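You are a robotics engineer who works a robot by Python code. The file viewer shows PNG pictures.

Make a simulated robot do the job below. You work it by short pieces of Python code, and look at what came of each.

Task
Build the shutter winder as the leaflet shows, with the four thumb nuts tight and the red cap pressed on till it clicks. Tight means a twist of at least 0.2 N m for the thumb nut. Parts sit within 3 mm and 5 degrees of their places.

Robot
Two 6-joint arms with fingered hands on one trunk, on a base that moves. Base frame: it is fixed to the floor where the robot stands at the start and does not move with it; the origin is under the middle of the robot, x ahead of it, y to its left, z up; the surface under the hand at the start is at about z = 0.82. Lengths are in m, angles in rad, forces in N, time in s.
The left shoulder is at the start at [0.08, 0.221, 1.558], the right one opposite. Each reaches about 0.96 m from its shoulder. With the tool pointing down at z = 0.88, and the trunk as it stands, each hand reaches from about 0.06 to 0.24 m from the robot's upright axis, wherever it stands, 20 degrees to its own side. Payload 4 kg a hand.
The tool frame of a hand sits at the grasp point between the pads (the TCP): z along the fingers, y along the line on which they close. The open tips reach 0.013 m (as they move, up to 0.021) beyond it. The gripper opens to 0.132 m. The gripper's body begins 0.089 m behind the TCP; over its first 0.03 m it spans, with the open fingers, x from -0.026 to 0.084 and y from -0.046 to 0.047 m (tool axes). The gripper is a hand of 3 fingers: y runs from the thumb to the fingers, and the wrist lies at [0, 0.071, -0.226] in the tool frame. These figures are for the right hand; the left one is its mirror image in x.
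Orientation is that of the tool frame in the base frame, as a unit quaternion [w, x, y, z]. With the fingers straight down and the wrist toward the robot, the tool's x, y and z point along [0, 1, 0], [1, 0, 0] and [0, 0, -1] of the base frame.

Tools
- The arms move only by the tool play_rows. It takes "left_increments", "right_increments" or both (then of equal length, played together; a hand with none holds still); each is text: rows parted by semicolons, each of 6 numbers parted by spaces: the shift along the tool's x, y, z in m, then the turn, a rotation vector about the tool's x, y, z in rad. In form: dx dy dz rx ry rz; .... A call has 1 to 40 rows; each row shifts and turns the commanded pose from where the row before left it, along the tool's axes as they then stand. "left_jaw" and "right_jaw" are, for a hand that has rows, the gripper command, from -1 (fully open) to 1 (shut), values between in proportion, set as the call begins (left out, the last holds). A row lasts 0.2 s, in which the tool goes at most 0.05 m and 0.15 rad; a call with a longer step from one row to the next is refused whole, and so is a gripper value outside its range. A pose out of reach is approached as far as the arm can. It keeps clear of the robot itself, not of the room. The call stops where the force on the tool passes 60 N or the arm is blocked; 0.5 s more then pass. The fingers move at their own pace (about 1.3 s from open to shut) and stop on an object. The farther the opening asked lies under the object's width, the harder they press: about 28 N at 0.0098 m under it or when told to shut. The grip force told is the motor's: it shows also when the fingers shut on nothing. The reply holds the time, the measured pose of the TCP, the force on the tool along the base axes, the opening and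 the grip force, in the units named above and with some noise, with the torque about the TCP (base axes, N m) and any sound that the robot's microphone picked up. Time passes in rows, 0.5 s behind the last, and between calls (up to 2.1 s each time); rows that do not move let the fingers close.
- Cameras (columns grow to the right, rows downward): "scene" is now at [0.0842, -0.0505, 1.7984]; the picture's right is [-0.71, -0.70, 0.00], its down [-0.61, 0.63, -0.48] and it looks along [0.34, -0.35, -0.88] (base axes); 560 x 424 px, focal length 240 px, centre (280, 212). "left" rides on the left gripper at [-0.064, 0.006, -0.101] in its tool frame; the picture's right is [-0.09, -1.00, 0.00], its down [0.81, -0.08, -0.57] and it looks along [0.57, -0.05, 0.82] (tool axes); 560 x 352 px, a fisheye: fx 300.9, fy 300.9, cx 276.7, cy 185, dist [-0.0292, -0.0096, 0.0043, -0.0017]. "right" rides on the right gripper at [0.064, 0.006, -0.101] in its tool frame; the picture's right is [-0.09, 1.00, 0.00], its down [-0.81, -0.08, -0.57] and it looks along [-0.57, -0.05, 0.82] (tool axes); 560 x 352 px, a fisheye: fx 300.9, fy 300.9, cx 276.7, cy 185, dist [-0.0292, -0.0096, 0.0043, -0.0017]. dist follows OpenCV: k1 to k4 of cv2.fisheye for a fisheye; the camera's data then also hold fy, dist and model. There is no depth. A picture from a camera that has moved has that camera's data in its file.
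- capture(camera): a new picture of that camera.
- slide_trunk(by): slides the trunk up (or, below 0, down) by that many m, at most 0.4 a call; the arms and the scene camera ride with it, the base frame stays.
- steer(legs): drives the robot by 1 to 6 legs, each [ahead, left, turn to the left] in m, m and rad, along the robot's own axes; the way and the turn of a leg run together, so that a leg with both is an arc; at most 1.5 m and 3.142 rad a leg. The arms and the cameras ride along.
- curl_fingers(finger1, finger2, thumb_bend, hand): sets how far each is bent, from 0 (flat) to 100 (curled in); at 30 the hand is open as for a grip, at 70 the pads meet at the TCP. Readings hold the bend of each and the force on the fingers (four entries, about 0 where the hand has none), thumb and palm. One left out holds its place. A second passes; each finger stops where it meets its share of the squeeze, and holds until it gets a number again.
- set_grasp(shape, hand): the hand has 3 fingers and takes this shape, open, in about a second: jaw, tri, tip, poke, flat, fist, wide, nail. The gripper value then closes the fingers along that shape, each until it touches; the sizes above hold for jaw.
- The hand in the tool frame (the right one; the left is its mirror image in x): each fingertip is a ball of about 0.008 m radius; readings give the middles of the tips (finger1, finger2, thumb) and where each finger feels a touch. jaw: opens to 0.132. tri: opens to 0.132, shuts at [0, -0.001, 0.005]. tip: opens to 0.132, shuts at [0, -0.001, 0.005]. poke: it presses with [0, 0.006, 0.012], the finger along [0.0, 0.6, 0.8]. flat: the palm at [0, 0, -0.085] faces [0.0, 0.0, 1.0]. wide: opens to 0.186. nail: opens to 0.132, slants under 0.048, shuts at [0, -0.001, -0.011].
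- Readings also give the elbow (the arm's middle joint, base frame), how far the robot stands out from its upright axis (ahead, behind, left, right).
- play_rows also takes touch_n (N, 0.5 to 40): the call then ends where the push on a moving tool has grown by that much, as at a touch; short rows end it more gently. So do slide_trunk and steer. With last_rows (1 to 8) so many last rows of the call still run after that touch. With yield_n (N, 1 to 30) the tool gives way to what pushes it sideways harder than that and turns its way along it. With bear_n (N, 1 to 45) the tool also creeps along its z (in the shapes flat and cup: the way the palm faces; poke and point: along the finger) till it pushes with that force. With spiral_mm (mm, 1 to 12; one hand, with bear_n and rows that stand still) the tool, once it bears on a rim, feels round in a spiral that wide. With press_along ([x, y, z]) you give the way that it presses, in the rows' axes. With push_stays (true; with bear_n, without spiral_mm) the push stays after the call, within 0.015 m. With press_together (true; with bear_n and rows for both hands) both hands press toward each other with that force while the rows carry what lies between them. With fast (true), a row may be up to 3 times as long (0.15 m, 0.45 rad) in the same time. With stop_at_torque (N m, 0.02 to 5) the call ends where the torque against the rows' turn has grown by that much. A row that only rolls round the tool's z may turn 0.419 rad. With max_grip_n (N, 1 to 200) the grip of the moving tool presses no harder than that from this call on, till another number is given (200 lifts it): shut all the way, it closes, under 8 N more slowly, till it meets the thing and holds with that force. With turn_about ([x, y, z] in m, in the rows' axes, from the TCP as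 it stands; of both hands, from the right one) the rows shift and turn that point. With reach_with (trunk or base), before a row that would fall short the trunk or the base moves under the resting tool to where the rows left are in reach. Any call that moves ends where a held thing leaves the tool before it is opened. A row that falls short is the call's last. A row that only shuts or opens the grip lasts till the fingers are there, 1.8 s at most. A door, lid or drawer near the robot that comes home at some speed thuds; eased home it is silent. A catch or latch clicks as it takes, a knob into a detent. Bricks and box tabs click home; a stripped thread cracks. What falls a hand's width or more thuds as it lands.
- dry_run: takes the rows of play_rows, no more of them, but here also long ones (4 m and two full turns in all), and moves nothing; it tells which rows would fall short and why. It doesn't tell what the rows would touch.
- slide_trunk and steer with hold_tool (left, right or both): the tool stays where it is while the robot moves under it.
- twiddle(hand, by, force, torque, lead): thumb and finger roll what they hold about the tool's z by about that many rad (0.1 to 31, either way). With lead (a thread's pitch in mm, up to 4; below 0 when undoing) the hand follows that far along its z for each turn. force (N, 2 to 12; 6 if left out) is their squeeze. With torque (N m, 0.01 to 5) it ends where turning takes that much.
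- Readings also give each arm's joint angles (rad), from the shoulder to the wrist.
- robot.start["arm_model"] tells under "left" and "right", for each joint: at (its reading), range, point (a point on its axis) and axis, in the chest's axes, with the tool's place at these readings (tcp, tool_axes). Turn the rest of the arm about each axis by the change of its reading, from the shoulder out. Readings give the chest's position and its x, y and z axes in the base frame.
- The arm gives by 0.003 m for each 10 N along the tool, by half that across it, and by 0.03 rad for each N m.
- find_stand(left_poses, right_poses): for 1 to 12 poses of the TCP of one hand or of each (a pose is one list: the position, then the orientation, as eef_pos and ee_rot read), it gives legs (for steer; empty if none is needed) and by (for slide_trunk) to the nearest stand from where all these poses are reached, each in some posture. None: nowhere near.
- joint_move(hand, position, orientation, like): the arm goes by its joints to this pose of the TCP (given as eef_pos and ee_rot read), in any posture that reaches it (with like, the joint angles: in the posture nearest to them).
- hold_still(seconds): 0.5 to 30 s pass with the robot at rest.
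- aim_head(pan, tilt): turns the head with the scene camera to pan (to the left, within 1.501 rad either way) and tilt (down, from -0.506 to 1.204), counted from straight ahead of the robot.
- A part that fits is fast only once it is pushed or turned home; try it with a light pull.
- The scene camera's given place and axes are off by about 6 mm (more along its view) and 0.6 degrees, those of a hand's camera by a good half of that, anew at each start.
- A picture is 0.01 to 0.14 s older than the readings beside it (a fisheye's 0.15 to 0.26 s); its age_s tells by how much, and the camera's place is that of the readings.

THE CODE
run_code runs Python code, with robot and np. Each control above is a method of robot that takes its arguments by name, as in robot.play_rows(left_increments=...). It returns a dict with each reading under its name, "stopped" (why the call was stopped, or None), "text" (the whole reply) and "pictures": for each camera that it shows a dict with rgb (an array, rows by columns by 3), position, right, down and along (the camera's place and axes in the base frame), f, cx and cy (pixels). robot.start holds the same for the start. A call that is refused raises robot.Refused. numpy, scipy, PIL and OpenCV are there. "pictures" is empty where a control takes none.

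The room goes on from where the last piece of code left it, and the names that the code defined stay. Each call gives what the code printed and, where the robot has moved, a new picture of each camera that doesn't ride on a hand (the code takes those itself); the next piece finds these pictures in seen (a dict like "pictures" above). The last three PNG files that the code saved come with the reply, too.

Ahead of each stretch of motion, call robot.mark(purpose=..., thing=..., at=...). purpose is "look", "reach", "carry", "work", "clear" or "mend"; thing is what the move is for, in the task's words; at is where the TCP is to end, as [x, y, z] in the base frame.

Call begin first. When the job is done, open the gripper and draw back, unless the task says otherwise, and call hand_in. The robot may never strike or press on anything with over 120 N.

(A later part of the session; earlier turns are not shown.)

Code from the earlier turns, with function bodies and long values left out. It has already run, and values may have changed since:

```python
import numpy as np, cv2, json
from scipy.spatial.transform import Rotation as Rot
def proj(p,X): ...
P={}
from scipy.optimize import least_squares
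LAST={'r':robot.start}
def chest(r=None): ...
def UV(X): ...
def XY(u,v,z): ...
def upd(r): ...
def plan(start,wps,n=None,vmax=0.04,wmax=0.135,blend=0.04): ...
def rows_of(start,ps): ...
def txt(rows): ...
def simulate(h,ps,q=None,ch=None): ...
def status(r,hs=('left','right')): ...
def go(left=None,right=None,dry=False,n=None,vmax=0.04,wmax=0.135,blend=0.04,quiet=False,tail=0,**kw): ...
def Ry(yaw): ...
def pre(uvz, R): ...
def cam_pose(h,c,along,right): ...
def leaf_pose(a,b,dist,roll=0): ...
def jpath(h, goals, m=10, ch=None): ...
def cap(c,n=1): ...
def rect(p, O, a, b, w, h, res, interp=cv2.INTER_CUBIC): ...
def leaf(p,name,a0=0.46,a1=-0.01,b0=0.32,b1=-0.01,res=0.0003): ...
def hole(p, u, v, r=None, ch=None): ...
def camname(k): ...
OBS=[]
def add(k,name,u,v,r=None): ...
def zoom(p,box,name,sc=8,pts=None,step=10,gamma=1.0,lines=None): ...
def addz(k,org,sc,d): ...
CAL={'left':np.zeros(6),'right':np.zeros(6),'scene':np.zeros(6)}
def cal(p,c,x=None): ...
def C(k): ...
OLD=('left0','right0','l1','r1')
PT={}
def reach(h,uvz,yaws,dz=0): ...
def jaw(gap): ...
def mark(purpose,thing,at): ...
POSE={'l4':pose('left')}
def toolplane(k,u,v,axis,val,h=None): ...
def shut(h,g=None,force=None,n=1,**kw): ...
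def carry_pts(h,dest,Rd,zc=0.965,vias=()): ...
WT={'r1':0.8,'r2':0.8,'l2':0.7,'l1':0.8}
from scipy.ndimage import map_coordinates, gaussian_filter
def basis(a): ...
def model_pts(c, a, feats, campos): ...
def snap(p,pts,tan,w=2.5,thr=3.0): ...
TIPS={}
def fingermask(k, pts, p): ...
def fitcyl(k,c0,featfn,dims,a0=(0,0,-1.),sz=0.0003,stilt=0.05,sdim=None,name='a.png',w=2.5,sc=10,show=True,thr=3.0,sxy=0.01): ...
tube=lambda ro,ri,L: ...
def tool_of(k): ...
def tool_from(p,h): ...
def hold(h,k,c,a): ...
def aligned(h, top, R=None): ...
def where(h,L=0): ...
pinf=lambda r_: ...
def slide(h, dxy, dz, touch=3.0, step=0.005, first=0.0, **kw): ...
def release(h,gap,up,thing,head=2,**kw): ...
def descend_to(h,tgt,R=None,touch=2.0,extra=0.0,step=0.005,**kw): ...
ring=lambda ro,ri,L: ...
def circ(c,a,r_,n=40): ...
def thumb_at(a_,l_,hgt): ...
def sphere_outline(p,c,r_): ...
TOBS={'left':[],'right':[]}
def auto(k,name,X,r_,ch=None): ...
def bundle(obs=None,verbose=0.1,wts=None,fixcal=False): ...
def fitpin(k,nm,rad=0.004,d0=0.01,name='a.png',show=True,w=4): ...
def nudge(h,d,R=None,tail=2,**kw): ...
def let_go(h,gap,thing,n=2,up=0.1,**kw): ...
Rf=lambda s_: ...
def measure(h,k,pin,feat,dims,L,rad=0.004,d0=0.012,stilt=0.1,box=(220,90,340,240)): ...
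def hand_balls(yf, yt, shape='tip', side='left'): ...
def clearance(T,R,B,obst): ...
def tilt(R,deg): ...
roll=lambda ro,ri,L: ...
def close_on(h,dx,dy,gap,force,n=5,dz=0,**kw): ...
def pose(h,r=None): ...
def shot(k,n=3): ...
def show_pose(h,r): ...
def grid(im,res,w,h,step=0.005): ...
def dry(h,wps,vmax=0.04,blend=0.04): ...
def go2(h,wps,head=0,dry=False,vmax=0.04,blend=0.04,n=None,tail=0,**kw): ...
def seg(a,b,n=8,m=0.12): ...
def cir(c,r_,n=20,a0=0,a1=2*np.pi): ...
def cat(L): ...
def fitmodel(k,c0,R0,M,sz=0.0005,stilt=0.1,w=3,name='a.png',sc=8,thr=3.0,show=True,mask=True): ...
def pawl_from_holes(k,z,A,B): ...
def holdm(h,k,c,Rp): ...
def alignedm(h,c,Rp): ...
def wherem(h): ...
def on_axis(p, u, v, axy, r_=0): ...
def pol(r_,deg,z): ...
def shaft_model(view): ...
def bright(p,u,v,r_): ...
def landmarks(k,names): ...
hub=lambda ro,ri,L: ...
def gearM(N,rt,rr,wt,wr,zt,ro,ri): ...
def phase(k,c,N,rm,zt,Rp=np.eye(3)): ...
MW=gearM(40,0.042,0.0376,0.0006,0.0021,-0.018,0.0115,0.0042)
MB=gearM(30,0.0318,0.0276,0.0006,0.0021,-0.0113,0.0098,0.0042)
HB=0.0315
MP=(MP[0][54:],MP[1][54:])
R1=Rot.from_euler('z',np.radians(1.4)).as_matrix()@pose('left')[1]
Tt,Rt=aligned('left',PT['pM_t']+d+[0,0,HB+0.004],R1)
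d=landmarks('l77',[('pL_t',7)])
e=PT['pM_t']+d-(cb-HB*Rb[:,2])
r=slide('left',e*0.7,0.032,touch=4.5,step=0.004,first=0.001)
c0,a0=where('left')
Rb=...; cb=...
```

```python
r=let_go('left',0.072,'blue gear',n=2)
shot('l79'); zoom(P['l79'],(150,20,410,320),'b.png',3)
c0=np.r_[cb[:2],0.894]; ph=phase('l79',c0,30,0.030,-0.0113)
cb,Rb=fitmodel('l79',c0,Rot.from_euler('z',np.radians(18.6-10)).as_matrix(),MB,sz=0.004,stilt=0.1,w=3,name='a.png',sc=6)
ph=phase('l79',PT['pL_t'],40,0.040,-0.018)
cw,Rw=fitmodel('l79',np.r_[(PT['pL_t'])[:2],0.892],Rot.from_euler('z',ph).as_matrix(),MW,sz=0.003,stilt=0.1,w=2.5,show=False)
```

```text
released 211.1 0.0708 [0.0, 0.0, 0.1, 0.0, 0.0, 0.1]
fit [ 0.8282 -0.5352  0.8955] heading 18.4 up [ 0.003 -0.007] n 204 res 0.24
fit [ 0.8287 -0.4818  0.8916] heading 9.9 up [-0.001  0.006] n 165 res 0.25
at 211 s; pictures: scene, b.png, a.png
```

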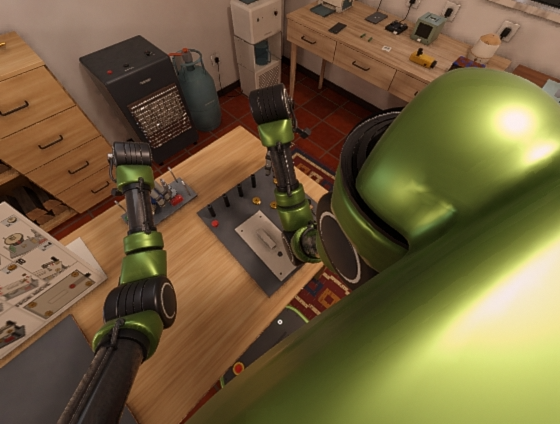

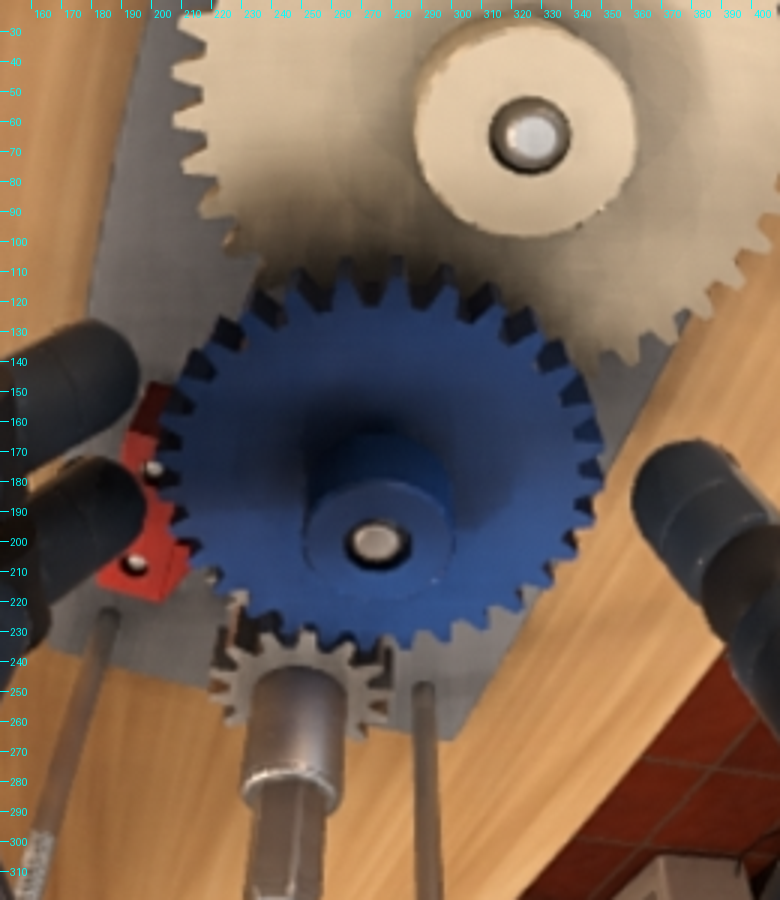

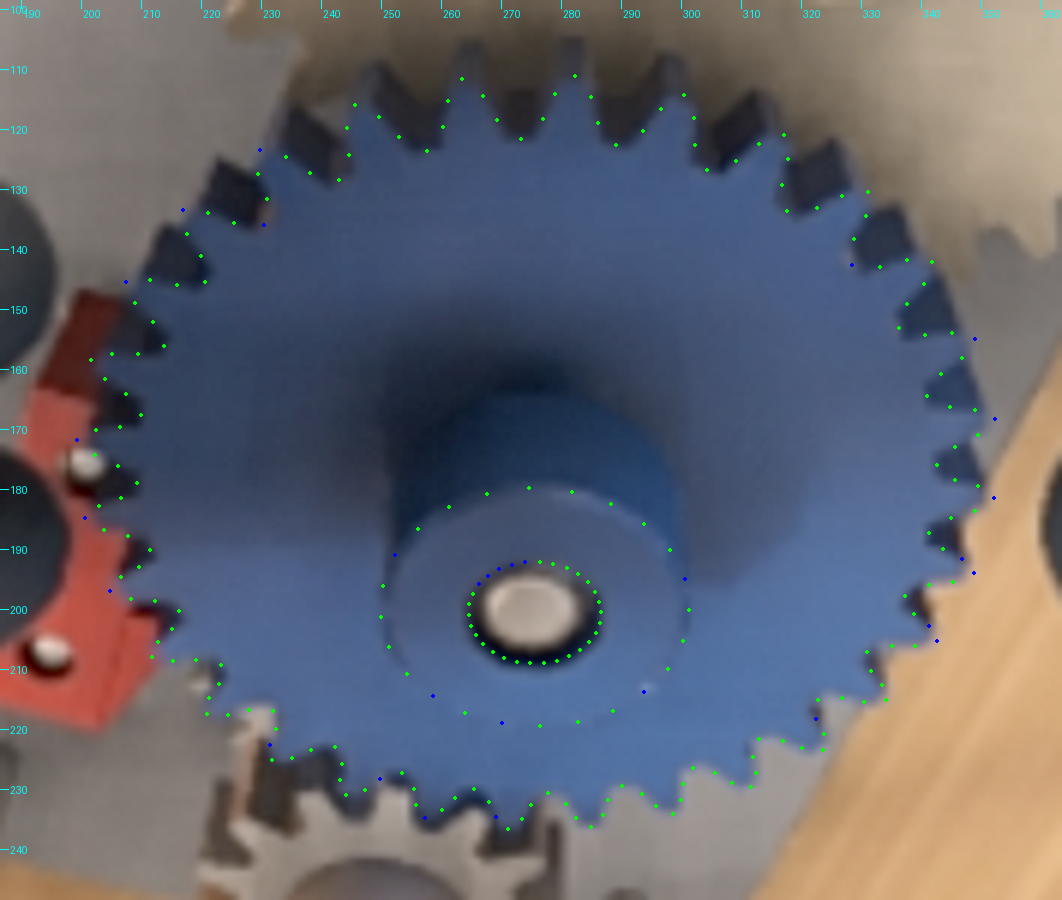

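```python
shot('r4',4); zoom(P['r4'],(0,0,560,352),'a.png',2.5,gamma=0.8); zoom(P['l79'],(0,60,200,352),'b.png',4,gamma=0.7)
print(CAL, TOBS, WT, OLD, LAST['r']['right_fingertips'])
print([(k,[o[1] for o in OBS if o[0]==k]) for k in sorted(set(o[0] for o in OBS))])
```

```text
Traceback (most recent call last):
  File "code123", line 1, in <module>
    shot('r4',4); zoom(P['r4'],(0,0,560,352),'a.png',2.5,gamma=0.8); zoom(P['l79'],(0,60,200,352),'b.png',4,gamma=0.7)
                  ~~~~^^^^^^^^^^^^^^^^^^^^^^^^^^^^^^^^^^^^^^^^^^^^^
  File "code16", line 5, in zoom
    a=np.array(Image.fromarray(p['rgb']).crop((x0,y0,x1,y1)).resize(((x1-x0)*sc,(y1-y0)*sc),Image.BICUBIC)).astype(float)
               ~~~~~~~~~~~~~~~~~~~~~~~~~~~~~~~~~~~~~~~~~~~~~~~~~~~~^^^^^^^^^^^^^^^^^^^^^^^^^^^^^^^^^^^^^^^
TypeError: 'float' object cannot be interpreted as an integer
at 211 s; pictures: none, as the robot has not moved
```

```python
zoom(P['r4'],(0,0,560,352),'a.png',3,gamma=0.8); zoom(P['l79'],(0,60,200,352),'b.png',4,gamma=0.7)
print(CAL, TOBS, WT, OLD, LAST['r']['right_fingertips'])
print([(k,[o[1] for o in OBS if o[0]==k]) for k in sorted(set(o[0] for o in OBS))])
```

```text
{'left': array([-0.0008, -0.0051, -0.0036, -0.0049, -0.0047, -0.0006]), 'right': array([ 0.0015, -0.0003,  0.0009,  0.0036,  0.0059, -0.0024]), 'scene': array([0., 0., 0., 0., 0., 0.])} {'left': [('l4', array([ 0.603 , -0.277 ,  0.9097]), array([213.926 , 147.1033])), ('l4', array([ 0.6205, -0.2927,  0.9101]), array([215.6358, 191.9259])), ('l4', array([ 0.6494, -0.2428,  0.911 ]), array([343.9494, 181.2855])), ('l25', array([ 0.5717, -0.1209,  0.8788]), array([219.1742, 170.0123])), ('l25', array([ 0.5908, -0.1369,  0.8784]), array([218.7942, 217.2152])), ('l25', array([ 0.6105, -0.092 ,  0.8789]), array([338.5036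, 203.6047]))], 'right': []} {'r1': 0.8, 'r2': 0.8, 'l2': 0.7, 'l1': 0.8} ('left0', 'right0', 'l1', 'r1') [[0.0118, 0.0742, 0.0053], [-0.012, 0.0743, 0.0042], [-0.0004, -0.0756, 0.0038]]
[('l1', ['white', 'w2']), ('l14', ['w2', 'blue']), ('l18', ['green1', 'blue']), ('l2', ['cNR', 'cFR', 'cNL', 'sNR_b', 'sNR_t', 'sFR_b', 'sFR_t', 'sNL_b', 'sNL_t', 'qR_b', 'qR_t', 'qL_b', 'qL_t', 'pR_b', 'pR_t', 'pM_b', 'pM_t', 'pL_b', 'pL_t', 'gN_b', 'gN_t']), ('l22', ['green1']), ('l23', ['green1']), ('l24', ['w2', 'green1', 'w1b']), ('l25', ['green1', 'w2', 'w1b']), ('l4', ['blue']), ('l41', ['pL_t', 'pM_t', 'pR_t', 'qL_t', 'qL_b', 'qR_t', 'qR_b', 'sNR_b', 'sNR_t', 'sFR_b', 'sFR_t', 'sFL_t', 'cNR', 'cFR']), ('l44', ['pL_t', 'sNL_t', 'sNL_b', 'gN_t', 'gN_b', 'gF_t', 'gF_b', 'cNL', 'sFL_b']), ('l48', ['pawlA', 'pawlB', 'green2', 'white']), ('l49', ['pawlA', 'pawlB', 'green2', 'white']), ('l5', ['blue']), ('l51', ['gN_t', 'gN_b', 'sNL_b', 'sNL_t', 'cNL']), ('l7', ['pM_t', 'pM_b', 'pL_t', 'pL_b', 'qL_t', 'qL_b', 'sFL_t', 'sFR_t']), ('l8', ['pM_b', 'qL_t', 'qL_b']), ('left0', ['w2', 'white', 'green2', 'pawlA', 'pawlB']), ('r1', ['blue', 'w2', 'green2', 'cNR', 'cFR', 'cNL', 'cFL', 'sNR_b', 'sNR_t', 'sFR_b', 'sFR_t', 'sNL_b', 'sNL_t', 'sFL_b', 'sFL_t', 'qR_b', 'qR_t', 'qL_b', 'qL_t', 'pR_b', 'pR_t', 'pM_b', 'pM_t', 'pL_b', 'pL_t', 'gN_b', 'gN_t', 'gF_b', 'gF_t', 'pawlA', 'pawlB']), ('r2', ['n1', 'n2', 'n3', 'n4', 'cA', 'cB', 'cNR', 'cFR', 'cFL', 'sNR_b', 'sNR_t', 'sFR_b', 'sFR_t', 'sFL_b', 'sFL_t', 'pR_t', 'pM_b', 'pM_t', 'pL_b', 'pL_t', 'gF_b']), ('r3', ['n1', 'n2', 'n3', 'n4', 'cA', 'cB']), ('right0', ['blue', 'green2'])]
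at 211 s; pictures: a.png, b.png
```

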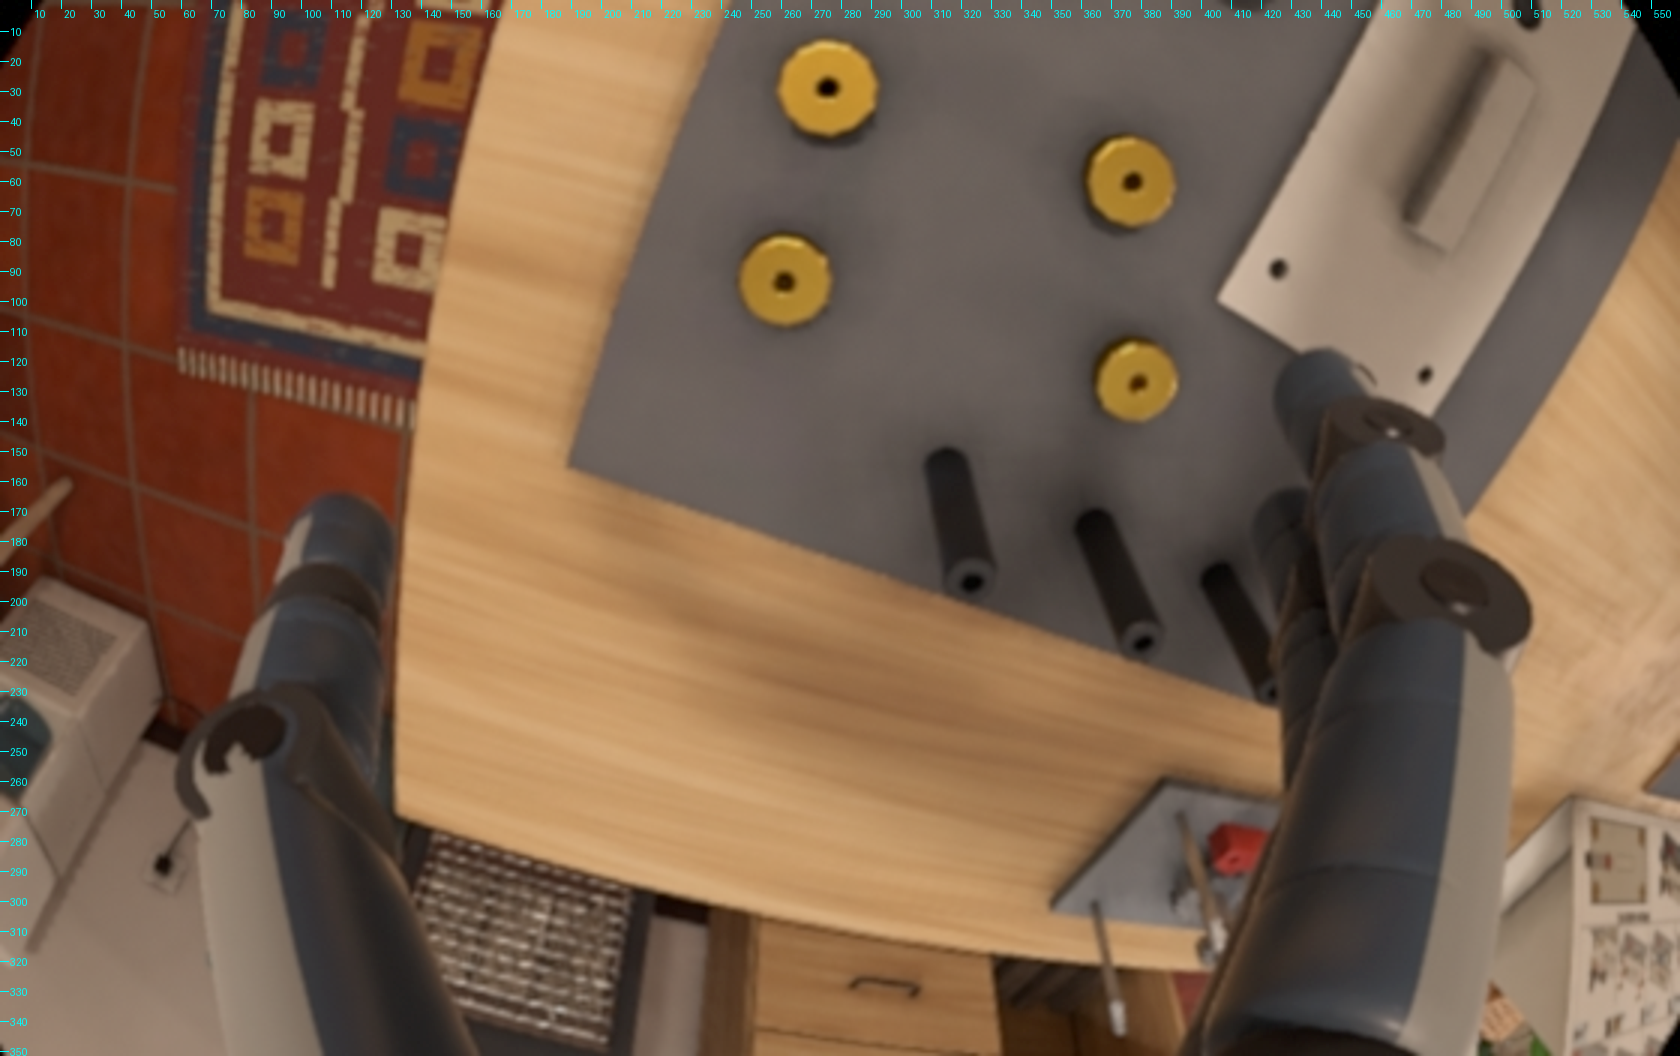

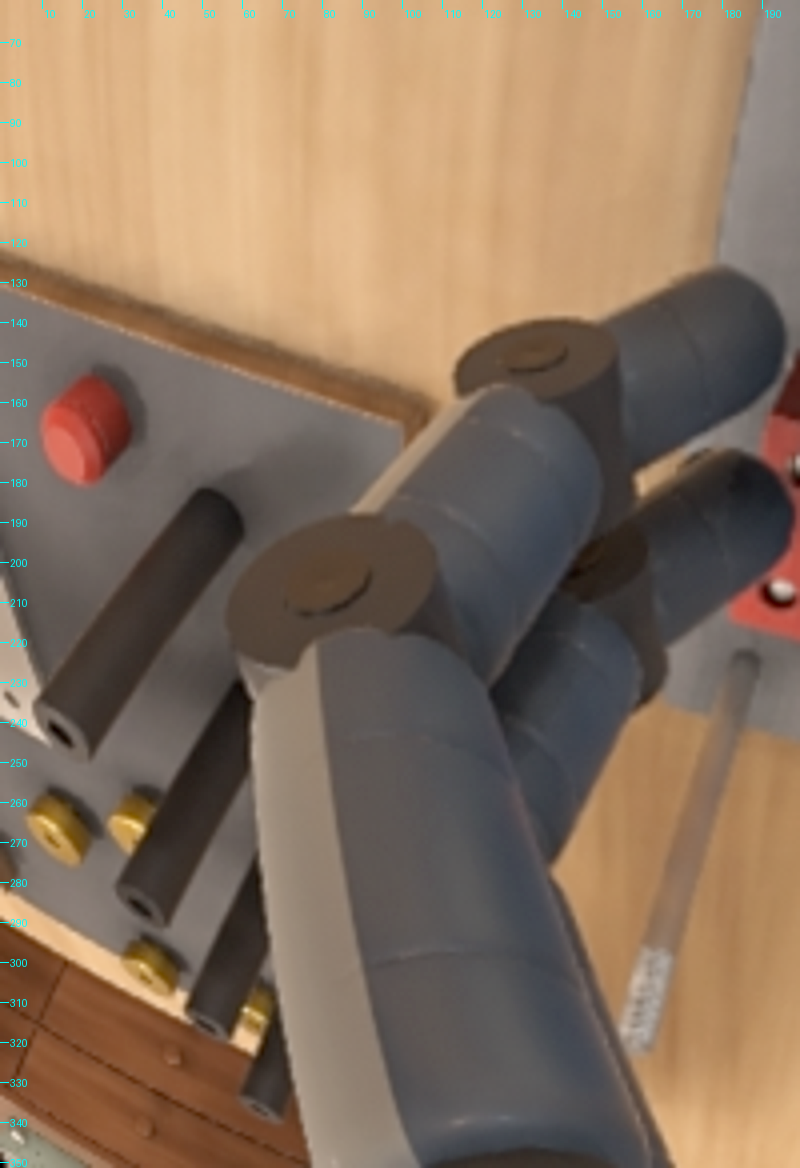

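```python
zoom(P['l70'],(0,140,110,320),'a.png',6,gamma=0.6); zoom(P['l76'],(0,130,110,320),'b.png',6,gamma=0.6); zoom(P['r2'],(0,0,560,352),'c.png',3,gamma=0.7)
```

```text
at 211 s; pictures: a.png, b.png, c.png
```

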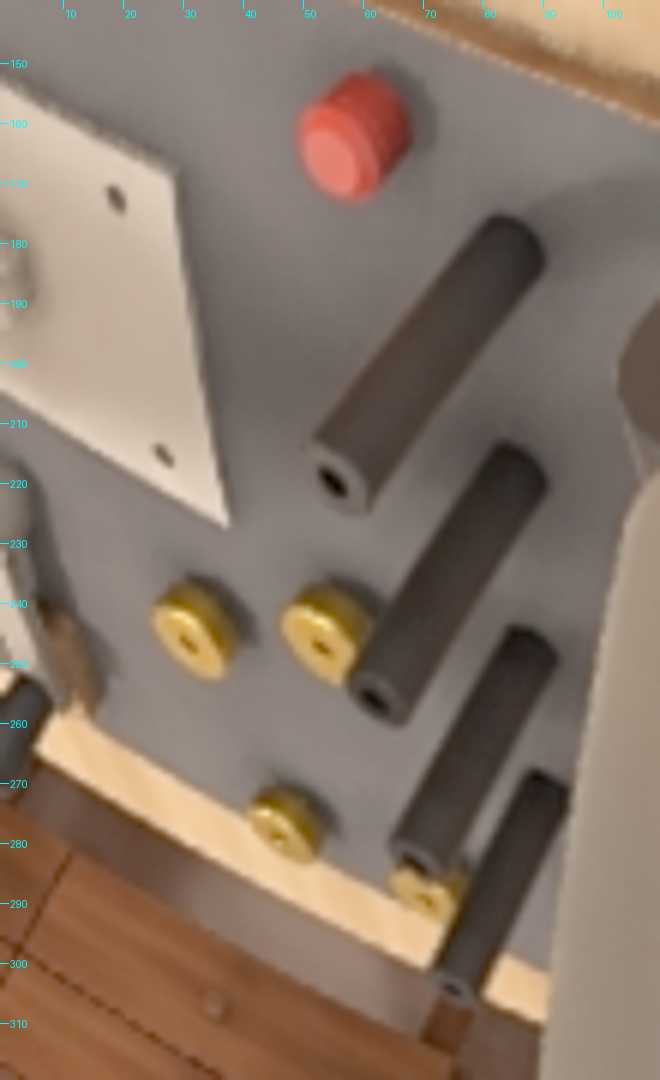

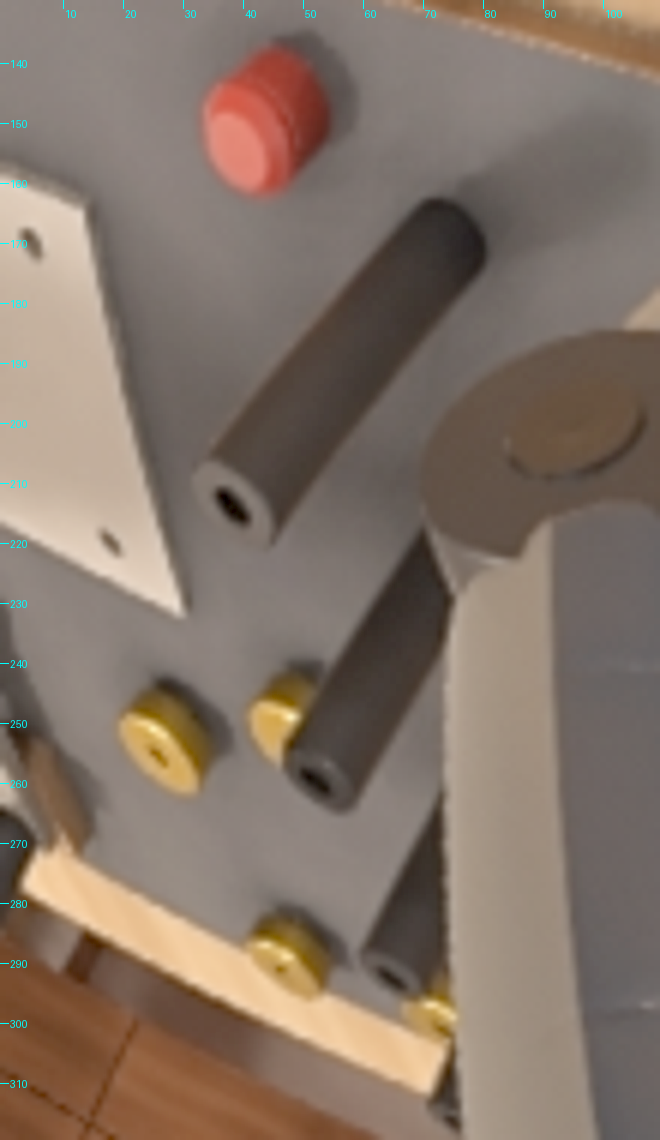

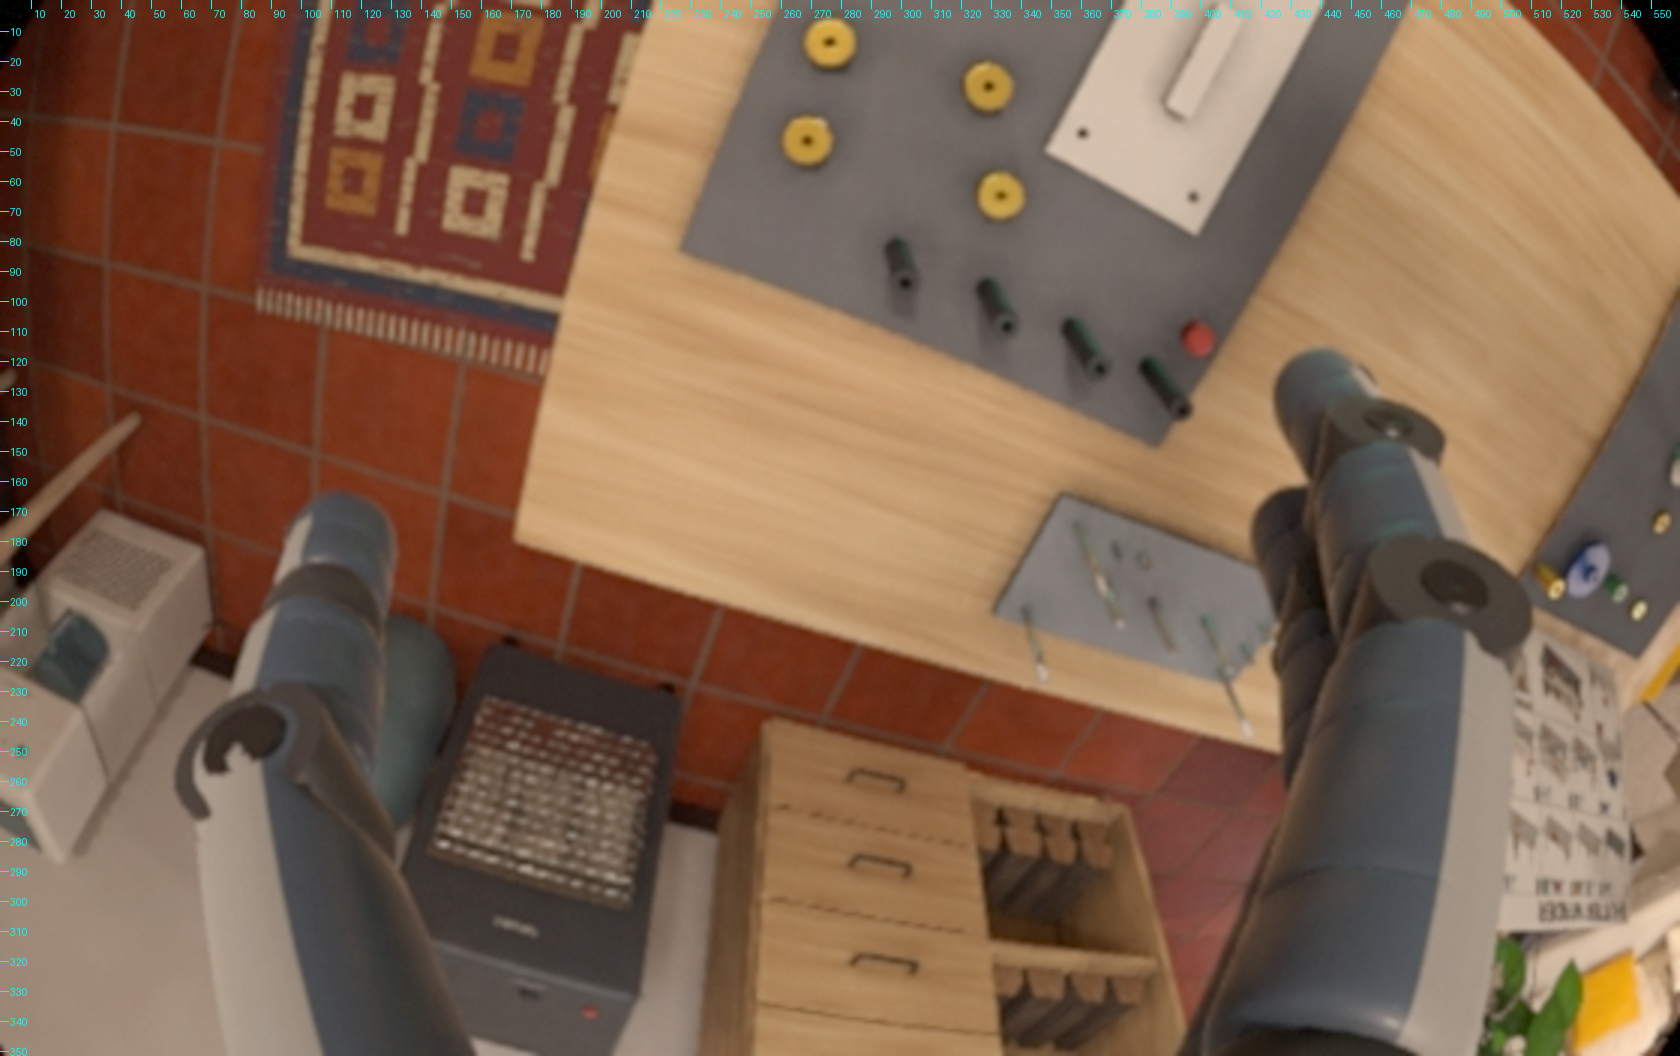

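```python
def addh(k,org,sc,d,r_):
    for nme,(X,Y) in d.items(): add(k,nme,org[0]+X/sc-0.5,org[1]+Y/sc-0.5,r_)
addz('l70',(0,140),6,dict(k1=(333,481),k2=(375,697),k3=(417,863),k4=(457,990),cB=(116,198),cA=(165,455),n3=(188,641),n4=(323,647),n1=(280,833),n2=(425,901)))
addz('l76',(0,130),6,dict(k1=(232,505),k2=(317,777),k3=(391,973),cB=(32,243),cA=(111,542),n3=(158,754),n1=(280,969)))
addz('l79',(0,60),4,dict(k1=(62,733),k2=(143,904),k3=(208,1026),k4=(261,1110)))
addh('r4',(0,0),3,dict(n1=(828,88),n2=(784,282),n3=(1132,182),n4=(1138,383),cA=(1278,268),cB=(1425,374)),6)
addz('r4',(0,0),3,dict(k4=(972,582),k3=(1143,642),k2=(1272,693),cNR=(1165,778),cFR=(1052,905),sFR_b=(1096,905),sFR_t=(1119,1030),sNR_b=(1182,815)))
addz('r2',(0,0),3,dict(k4=(906,283),k3=(1007,326),k2=(1101,369),k1=(1183,410)))
for k,L in (('l70',[('sNL_t',6),('sFL_t',6),('gN_t',4),('gF_t',4)]),('l76',[('pL_t',7)]),('l79',[('pL_t',9),('pM_t',9)])):
    for n_,r_ in L:
        u,v=proj(C(k),PT[n_])[0]; u,v=bright(P[k],u,v,r_); add(k,n_,u,v)
def tipfit(k,i,arc,r0=0.0085):
    # image centre of a fingertip ball from its outline
    h=camname(k); p=C(k); T,R=POSE[k]; X=T+R@np.array(TIPS[k][i]); v=X-p['position']; v/=np.linalg.norm(v)
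    e1=np.array(p['right'])-v*(v@p['right']); e1/=np.linalg.norm(e1); e2=np.cross(v,e1); t=np.radians(np.linspace(*arc,24)); x=np.array([0,0,r0])
    f=lambda x:(X+x[0]*e1+x[1]*e2+x[2]*(np.cos(t)[:,None]*e1+np.sin(t)[:,None]*e2))
    for w in (9,6,3,2):
        E,nr,ok=snap(p,f(x),-np.sin(t)[:,None]*e1+np.cos(t)[:,None]*e2,w,1.5)
        x=least_squares(lambda x:np.r_[(((proj(p,f(x))-E)*nr).sum(1))[ok],(x[2]-r0)/0.0003],x,loss='soft_l1',x_scale=1e-3).x
    return X,proj(p,X+x[0]*e1+x[1]*e2)[0],x,proj(p,f(x))
res=[tipfit('r4',0,(160,290)),tipfit('r4',1,(160,280)),tipfit('r4',2,(200,370))]
for q in res: print(q[1],q[2]*1000)
zoom(P['r4'],(70,100,490,220),'a.png',4,lines=[q[3] for q in res],pts=[q[1] for q in res],gamma=0.7)
```

```text
[441.373  134.2814] [0.343  0.8926 8.0679]
[432.8199 178.7309] [ 0.0082 -0.3062  7.9138]
[114.1447 184.7246] [1.1391 0.5171 9.6771]
at 211 s; pictures: a.png
```

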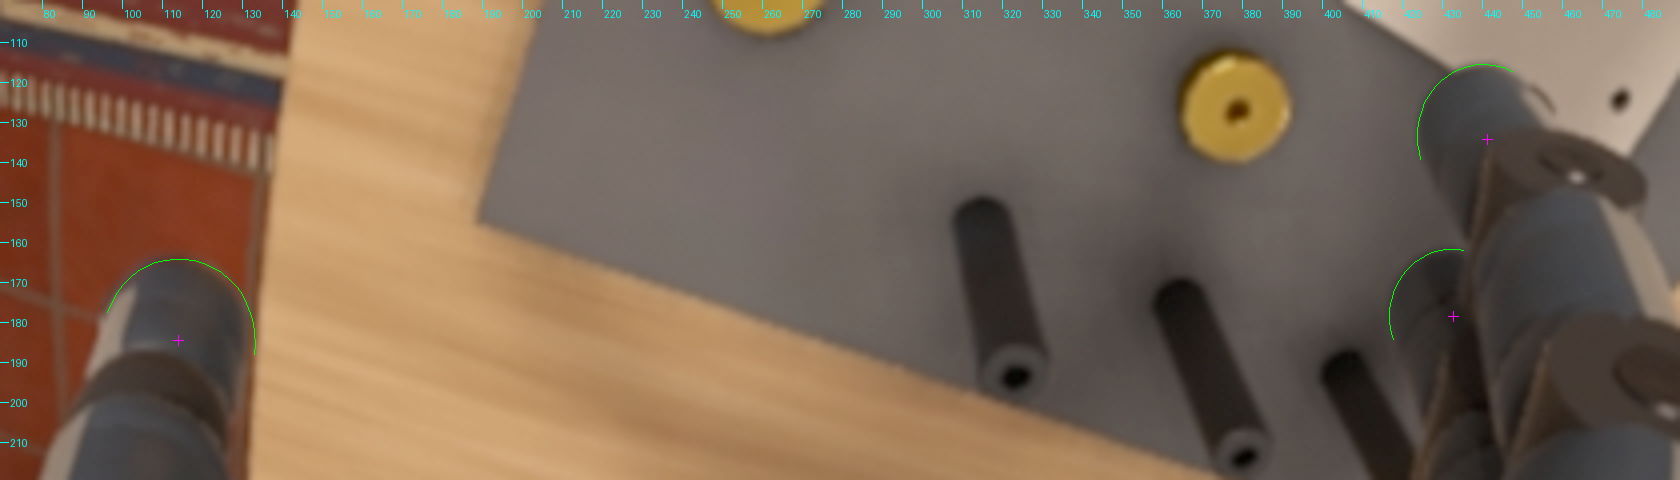

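```python
res[2]=tipfit('r4',2,(200,350),0.009); print(res[2][1:3])
TOBS['right']=[('r4',q[0],q[1]) for q in res]
PTold={k:v.copy() for k,v in PT.items()}; CALold={k:v.copy() for k,v in CAL.items()}
OBS[:]=[o for o in OBS if o[0]!='r3']
WT.update(r4=0.6,l70=0.6,l76=0.6,l79=0.6)
E=bundle(verbose=1)
```

```text
(array([113.1436, 182.9784]), array([ 0.0006, -0.0003,  0.0089]))
cal [-0.8 -5.1 -3.9 -4.6 -4.6 -1.4  1.4 -0.6  0.8  2.3  5.8 -3.1] 
sd  [0.3 0.3 0.5 1.8 1.2 1.2 0.6 0.5 0.6 1.7 1.7 1.6] odo [ 0.2 -0.7  1.3]
{'l1': 0.2, 'l14': 0.12, 'l18': 0.15, 'l2': 0.36, 'l22': 0.08, 'l23': 0.11, 'l24': 0.11, 'l25': 0.08, 'l4': 0.13, 'l41': 0.19, 'l44': 0.33, 'l48': 0.16, 'l49': 0.13, 'l5': 0.09, 'l51': 0.4, 'l7': 0.24, 'l70': 0.27, 'l76': 0.23, 'l79': 0.26, 'l8': 0.24, 'left0': 0.06, 'r1': 0.25, 'r2': 0.42, 'r4': 0.76, 'right0': 0.09, 'tips_left': 1.09, 'tips_right': 0.95}
blue [ 0.6372 -0.0951  0.8578] [0.4 0.4 0.7]
cA [ 0.5448 -0.7399  0.8312] [0.7 0.7 0.8]
cB [ 0.5501 -0.6602  0.8312] [0.7 0.7 0.8]
cFL [ 0.8844 -0.4143  0.8315] [1.8 1.6 0.9]
cFR [ 0.8799 -0.6461  0.8312] [0.6 0.8 0.9]
cNL [ 0.7744 -0.4115  0.8314] [0.5 0.5 0.9]
cNR [ 0.7708 -0.645   0.831 ] [0.6 0.7 0.9]
gF_b [ 0.8421 -0.4302  0.8316] [0.5 0.5 0.9]
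gF_t [ 0.842  -0.4303  0.8548] [0.5 0.5 1.1]
gN_b [ 0.818  -0.4297  0.8316] [0.4 0.4 0.9]
gN_t [ 0.8179 -0.4297  0.8548] [0.4 0.4 1.1]
green1 [ 0.6299 -0.0332  0.8495] [0.4 0.5 0.7]
green2 [ 0.4366 -0.0355  0.8495] [0.5 0.4 0.6]
k1 [ 0.6635 -0.6333  0.8924] [0.7 0.7 0.7]
k2 [ 0.6607 -0.6923  0.8923] [0.7 0.7 0.7]
k3 [ 0.6567 -0.7525  0.8924] [0.7 0.7 0.7]
k4 [ 0.6537 -0.8123  0.8924] [0.7 0.7 0.7]
n1 [ 0.5481 -0.8916  0.841 ] [0.7 0.7 0.9]
n2 [ 0.6061 -0.8845  0.8411] [0.7 0.7 0.9]
n3 [ 0.5408 -0.8024  0.8411] [0.7 0.7 0.9]
n4 [ 0.5978 -0.7714  0.8411] [0.7 0.7 0.9]
pL_b [ 0.8289 -0.482   0.8316] [0.4 0.4 0.9]
pL_t [ 0.8289 -0.482   0.8916] [0.4 0.4 0.9]
pM_b [ 0.828  -0.5359  0.8316] [0.4 0.5 0.9]
pM_t [ 0.828 -0.536  0.894] [0.3 0.5 0.8]
pR_b [ 0.8272 -0.58    0.8316] [0.6 0.9 0.9]
pR_t [ 0.8272 -0.58    0.8766] [0.5 0.9 1.5]
pawlA [ 0.402  -0.0315  0.8465] [0.5 0.4 0.8]
pawlB [ 0.3792 -0.0241  0.8465] [0.5 0.4 0.8]
qL_b [ 0.7935 -0.5674  0.8315] [0.4 0.5 0.9]
qL_t [ 0.7934 -0.5674  0.8477] [0.4 0.5 1. ]
qR_b [ 0.793  -0.5914  0.8316] [0.4 0.6 0.9]
qR_t [ 0.793  -0.5914  0.8477] [0.4 0.6 1. ]
sFL_b [ 0.8703 -0.4373  0.8316] [0.5 0.4 0.9]
sFL_t [ 0.8703 -0.4373  0.9117] [0.5 0.4 0.7]
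sFR_b [ 0.8664 -0.6273  0.832 ] [0.5 0.7 0.9]
sFR_t [ 0.8664 -0.6273  0.9116] [0.4 0.7 0.7]
sNL_b [ 0.7898 -0.436   0.8315] [0.4 0.4 0.9]
sNL_t [ 0.7898 -0.436   0.9118] [0.4 0.4 0.7]
sNR_b [ 0.7866 -0.6259  0.8318] [0.4 0.6 0.9]
sNR_t [ 0.7866 -0.6259  0.9117] [0.4 0.6 0.7]
w1b [ 0.6055 -0.006   0.836 ] [0.5 0.5 1. ]
w2 [ 0.5494 -0.0012  0.836 ] [0.4 0.4 0.9]
white [0.481  0.098  0.8778] [0.6 0.6 0.7]
at 211 s; pictures: none, as the robot has not moved
```

```python
for k in ('l76','l79'):
    c,a,dS=fitcyl(k,PT['k1'],tube,[0.0075,0.0033,0.066],sz=0.0003,stilt=0.001,sdim=[0.002,0.001,0.003],w=2.5,name='a.png',thr=1.5)
c,a,dS=fitcyl('r4',PT['k4'],tube,[0.0075,0.0033,0.066],sz=0.0003,stilt=0.001,sdim=[0.002,0.001,0.003],w=2.5,name='b.png',thr=1.5)
c,Rc=chest(); print(UV(c))
for dz in (0,0.06):
  print('dz',dz)
  for nm,uvz in (('k1',(0.6635,-0.633,0.882)),('k4',(0.654,-0.812,0.882)),('sFL hi',(0.87,-0.437,0.98)),('sFL lo',(0.87,-0.437,0.89)),('sNR',(0.787,-0.626,0.98)),('n1',(0.548,-0.89,0.826)),('n3',(0.54,-0.80,0.826)),('rib',(0.47,-0.695,0.85)),('rib up',(0.5,-0.68,0.96)),('crank',(0.44,-0.83,0.85))):
    print(nm,reach('right',uvz,[60,75,90,105,120,135,150,165,180],dz).replace('(el','(').replace(' j7',''))
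```

```text
fit top [ 0.6633 -0.6342  0.8924] axis [ 0. -0.] dims [ 7.51  2.81 64.97] n 107 rms 0.13
fit top [ 0.6627 -0.6341  0.8924] axis [-0.  0.] dims [ 7.52  2.93 64.93] n 106 rms 0.11
fit top [ 0.6538 -0.8119  0.8924] axis [ 0. -0.] dims [ 7.36  2.48 65.08] n 107 rms 0.19
[ 0.1518 -0.4446  1.3071]
dz 0
k1 60: --  75: --  90: --  105:0.02(1.91 -2.0) 120:0.16(1.97 -2.2) 135:0.28(2.02 -2.4) 150:0.39(2.07 -2.6) 165:0.19(2.09 -2.8) 180: -- 
k4 60: --  75: --  90:0.11(1.90 -2.1) 105:0.24(1.95 -2.3) 120:0.36(2.00 -2.5) 135:0.30(2.04 -2.7) 150:0.06(2.06 -2.9) 165: --  180:0.17(2.05 2.8)
sFL hi 60: --  75: --  90:0.12(0.38 -1.3) 105:0.16(0.68 -1.6) 120:0.26(0.87 -1.8) 135:0.36(1.01 -2.1) 150:0.46(1.11 -2.3) 165:0.46(1.19 -2.5) 180:0.20(1.25 -2.8)
sFL lo 60: --  75: --  90: --  105:0.28(0.31 -1.4) 120:0.43(0.67 -1.7) 135:0.53(0.85 -1.9) 150:0.64(0.97 -2.2) 165:0.54(1.06 -2.5) 180:0.26(1.12 -2.7)
sNR 60: --  75: --  90: --  105:0.00(1.56 -2.0) 120:0.12(1.64 -2.2) 135:0.22(1.70 -2.4) 150:0.30(1.76 -2.6) 165:0.15(1.79 -2.9) 180: -- 
n1 60:0.04(1.93 -1.8) 75:0.19(1.99 -2.0) 90:0.34(2.04 -2.2) 105:0.48(2.08 -2.4) 120:0.35(2.11 -2.7) 135:0.07(2.13 -2.9) 150: --  165:0.23(2.12 2.8) 180:0.47(2.09 2.5)
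n3 60: --  75:0.04(2.09 -1.8) 90:0.20(2.14 -2.0) 105:0.36(2.18 -2.2) 120:0.35(2.22 -2.4) 135:0.31(2.25 -2.7) 150:0.01(2.26 -3.0) 165:0.01(2.26 3.0) 180:0.30(2.24 2.7)
rib 60: --  75: --  90: --  105:0.10(2.41 -2.0) 120:0.12(2.45 -2.1) 135:0.08(2.48 -2.4) 150:0.06(2.51 -2.6) 165:0.05(2.52 -2.9) 180:0.00(2.52 3.0)
rib up 60: --  75: --  90: --  105: --  120: --  135: --  150: --  165: --  180: -- 
crank 60: --  75:0.11(2.36 -2.0) 90:0.17(2.40 -2.2) 105:0.13(2.43 -2.4) 120:0.11(2.46 -2.7) 135:0.04(2.47 -3.0) 150:0.01(2.47 3.0) 165:0.11(2.46 2.7) 180:0.13(2.43 2.4)
dz 0.06
k1 60: --  75: --  90: --  105:0.14(1.80 -1.9) 120:0.29(1.86 -2.1) 135:0.43(1.91 -2.3) 150:0.50(1.95 -2.5) 165:0.24(1.98 -2.8) 180: -- 
k4 60: --  75:0.08(1.72 -1.8) 90:0.23(1.79 -2.0) 105:0.38(1.85 -2.2) 120:0.51(1.89 -2.4) 135:0.36(1.93 -2.6) 150:0.09(1.95 -2.9) 165: --  180:0.21(1.94 2.8)
sFL hi 60: --  75: --  90: --  105:0.29(0.52 -1.5) 120:0.37(0.75 -1.7) 135:0.47(0.91 -2.0) 150:0.57(1.03 -2.2) 165:0.51(1.12 -2.5) 180:0.24(1.17 -2.8)
sFL lo 60: --  75: --  90: --  105: --  120:0.18(0.21 -1.5) 135:0.61(0.64 -1.8) 150:0.77(0.81 -2.1) 165:0.62(0.92 -2.4) 180:0.30(0.98 -2.7)
sNR 60: --  75: --  90: --  105:0.10(1.49 -1.9) 120:0.22(1.57 -2.2) 135:0.34(1.64 -2.4) 150:0.42(1.69 -2.6) 165:0.18(1.73 -2.8) 180: -- 
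n1 60:0.16(1.80 -1.7) 75:0.32(1.85 -1.9) 90:0.48(1.90 -2.1) 105:0.62(1.94 -2.3) 120:0.41(1.97 -2.6) 135:0.10(1.99 -2.9) 150: --  165:0.28(1.98 2.7) 180:0.57(1.95 2.4)
n3 60:0.01(1.90 -1.5) 75:0.17(1.95 -1.7) 90:0.34(2.00 -1.9) 105:0.51(2.04 -2.1) 120:0.49(2.08 -2.3) 135:0.37(2.10 -2.6) 150:0.04(2.11 -3.0) 165:0.03(2.11 3.0) 180:0.37(2.10 2.6)
rib 60: --  75: --  90:0.08(2.23 -1.6) 105:0.25(2.27 -1.8) 120:0.26(2.30 -2.0) 135:0.23(2.33 -2.3) 150:0.21(2.35 -2.5) 165:0.09(2.36 -2.9) 180:0.02(2.36 3.0)
rib up 60: --  75: --  90: --  105: --  120:0.08(2.48 -2.3) 135:0.05(2.52 -2.4) 150:0.02(2.55 -2.7) 165:0.00(2.57 -2.9) 180: -- 
crank 60:0.09(2.18 -1.7) 75:0.26(2.22 -1.9) 90:0.31(2.26 -2.1) 105:0.28(2.29 -2.3) 120:0.26(2.31 -2.6) 135:0.06(2.32 -2.9) 150:0.03(2.32 3.0) 165:0.26(2.31 2.6) 180:0.28(2.29 2.3)
at 211 s; pictures: a.png, b.png
```

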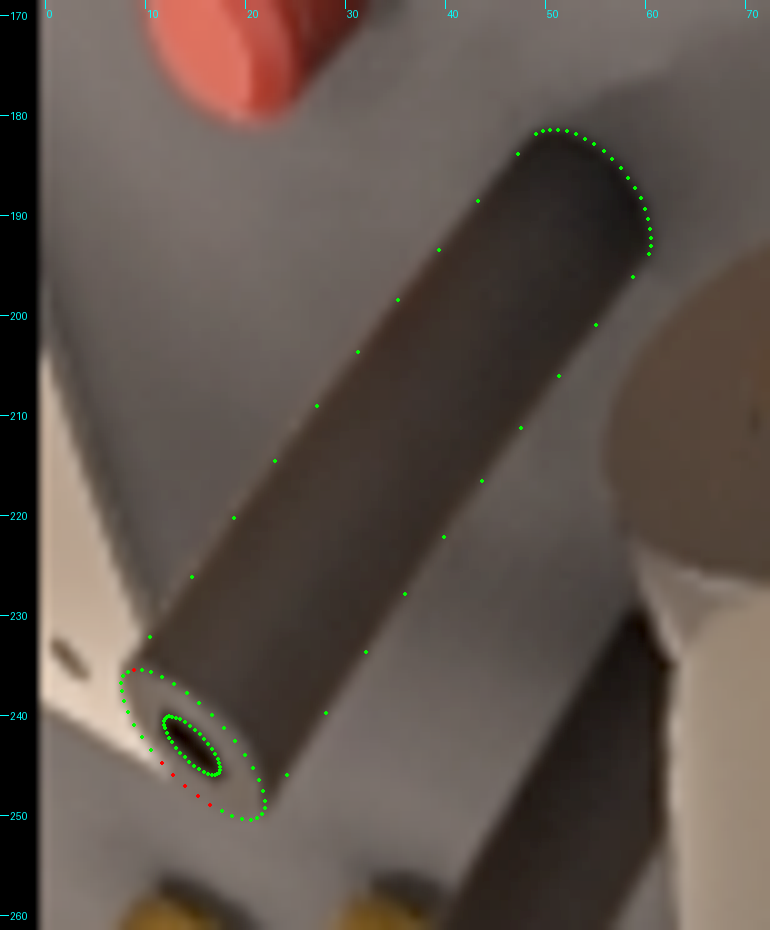

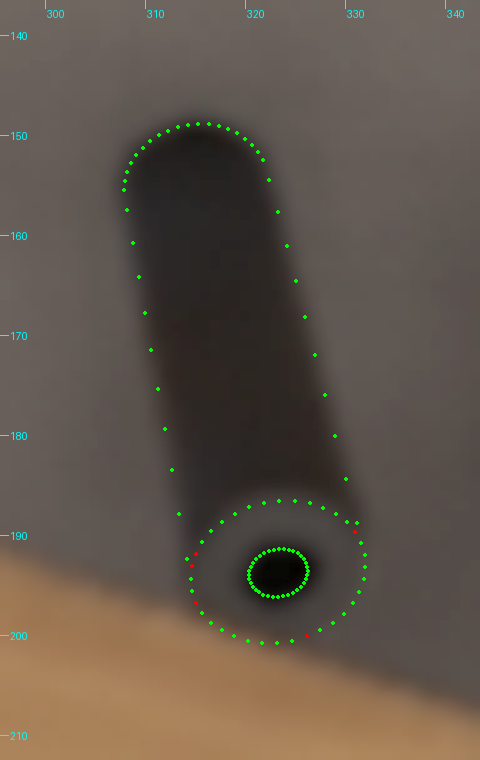

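```python
for dz in (0.08,0.10,0.12):
  print('dz',dz)
  for nm,uvz,ys in (('k1',(0.6635,-0.633,0.882),[120,135,150]),('k4',(0.654,-0.812,0.882),[120,135,150]),('sFL hi',(0.87,-0.437,0.98),[135,150,165]),('sFL lo',(0.87,-0.437,0.895),[135,150,165]),('sFR lo',(0.866,-0.627,0.895),[120,135,150]),('sNR',(0.787,-0.626,0.98),[135,150]),('n1',(0.548,-0.89,0.826),[90,105,120]),('rib',(0.47,-0.695,0.85),[86,100]),('rib up',(0.49,-0.69,0.89),[86,100]),('rib up2',(0.6,-0.66,0.95),[110,130]),('cover',(0.83,-0.50,0.97),[179]),('cover',(0.83,-0.50,0.92),[179]),('crank',(0.44,-0.83,0.85),[75,90,105,120])):
    print(' ',nm,reach('right',uvz,ys,dz).replace('(el','(').replace(' j7',''))
  print('  L park',reach('left',(0.62,-0.18,1.0),[-120,-135,-150],dz))
```

```text
dz 0.08
  k1 120:0.33(1.82 -2.0) 135:0.48(1.87 -2.2) 150:0.53(1.91 -2.5)
  k4 120:0.56(1.85 -2.4) 135:0.38(1.89 -2.6) 150:0.10(1.91 -2.9)
  sFL hi 135:0.51(0.87 -2.0) 150:0.62(0.99 -2.2) 165:0.53(1.08 -2.5)
  sFL lo 135:0.53(0.56 -1.8) 150:0.72(0.75 -2.1) 165:0.64(0.87 -2.4)
  sFR lo 120:0.59(0.97 -1.9) 135:0.71(1.07 -2.2) 150:0.57(1.15 -2.4)
  sNR 135:0.38(1.61 -2.3) 150:0.44(1.67 -2.6)
  n1 90:0.53(1.85 -2.0) 105:0.67(1.89 -2.3) 120:0.43(1.92 -2.6)
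  rib 86:0.08(2.17 -1.6) 100:0.24(2.20 -1.7)
  rib up 86: --  100:0.13(2.26 -1.8)
  rib up2 110:0.07(2.12 -2.1) 130:0.26(2.19 -2.3)
  cover 179:0.17(1.43 -2.8)
  cover 179:0.20(1.33 -2.8)
  crank 75:0.31(2.17 -1.8) 90:0.36(2.20 -2.0) 105:0.33(2.23 -2.3) 120:0.31(2.26 -2.6)
  L park -120:0.12(el2.21 j7 -2.4) -135:0.23(el2.25 j7 -2.6) -150:0.20(el2.29 j7 -2.8)
dz 0.1
  k1 120:0.38(1.77 -2.0) 135:0.53(1.83 -2.2) 150:0.55(1.87 -2.5)
  k4 120:0.61(1.81 -2.3) 135:0.40(1.84 -2.6) 150:0.11(1.86 -2.9)
  sFL hi 135:0.55(0.82 -1.9) 150:0.66(0.95 -2.2) 165:0.55(1.04 -2.4)
  sFL lo 135:0.37(0.40 -1.7) 150:0.63(0.66 -2.0) 165:0.67(0.79 -2.3)
  sFR lo 120:0.64(0.90 -1.9) 135:0.76(1.01 -2.1) 150:0.59(1.09 -2.4)
  sNR 135:0.42(1.58 -2.3) 150:0.46(1.64 -2.5)
  n1 90:0.58(1.80 -2.0) 105:0.73(1.84 -2.3) 120:0.46(1.87 -2.5)
  rib 86:0.12(2.11 -1.5) 100:0.28(2.15 -1.7)
  rib up 86:0.02(2.17 -1.6) 100:0.18(2.21 -1.8)
  rib up2 110:0.12(2.08 -2.0) 130:0.31(2.15 -2.3)
  cover 179:0.18(1.39 -2.8)
  cover 179:0.21(1.29 -2.8)
  crank 75:0.35(2.11 -1.8) 90:0.42(2.15 -2.0) 105:0.39(2.18 -2.2) 120:0.36(2.20 -2.5)
  L park -120:0.17(el2.18 j7 -2.4) -135:0.28(el2.23 j7 -2.6) -150:0.22(el2.26 j7 -2.8)
dz 0.12
  k1 120:0.42(1.72 -1.9) 135:0.58(1.78 -2.2) 150:0.58(1.82 -2.4)
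  k4 120:0.66(1.76 -2.3) 135:0.42(1.79 -2.6) 150:0.12(1.82 -2.9)
  sFL hi 135:0.60(0.76 -1.9) 150:0.71(0.90 -2.1) 165:0.58(1.00 -2.4)
  sFL lo 135: --  150:0.50(0.54 -2.0) 165:0.67(0.70 -2.3)
  sFR lo 120:0.69(0.82 -1.8) 135:0.81(0.95 -2.1) 150:0.62(1.03 -2.4)
  sNR 135:0.47(1.55 -2.3) 150:0.48(1.60 -2.5)
  n1 90:0.63(1.74 -2.0) 105:0.78(1.78 -2.2) 120:0.48(1.81 -2.5)
  rib 86:0.17(2.06 -1.5) 100:0.33(2.09 -1.6)
  rib up 86:0.06(2.12 -1.6) 100:0.22(2.16 -1.7)
  rib up2 110:0.16(2.05 -2.0) 130:0.36(2.11 -2.2)
  cover 179:0.19(1.35 -2.8)
  cover 179:0.22(1.24 -2.8)
  crank 75:0.40(2.06 -1.8) 90:0.47(2.09 -2.0) 105:0.44(2.12 -2.2) 120:0.42(2.14 -2.5)
  L park -120:0.22(el2.15 j7 -2.3) -135:0.34(el2.19 j7 -2.5) -150:0.24(el2.23 j7 -2.8)
at 211 s; pictures: none, as the robot has not moved
```

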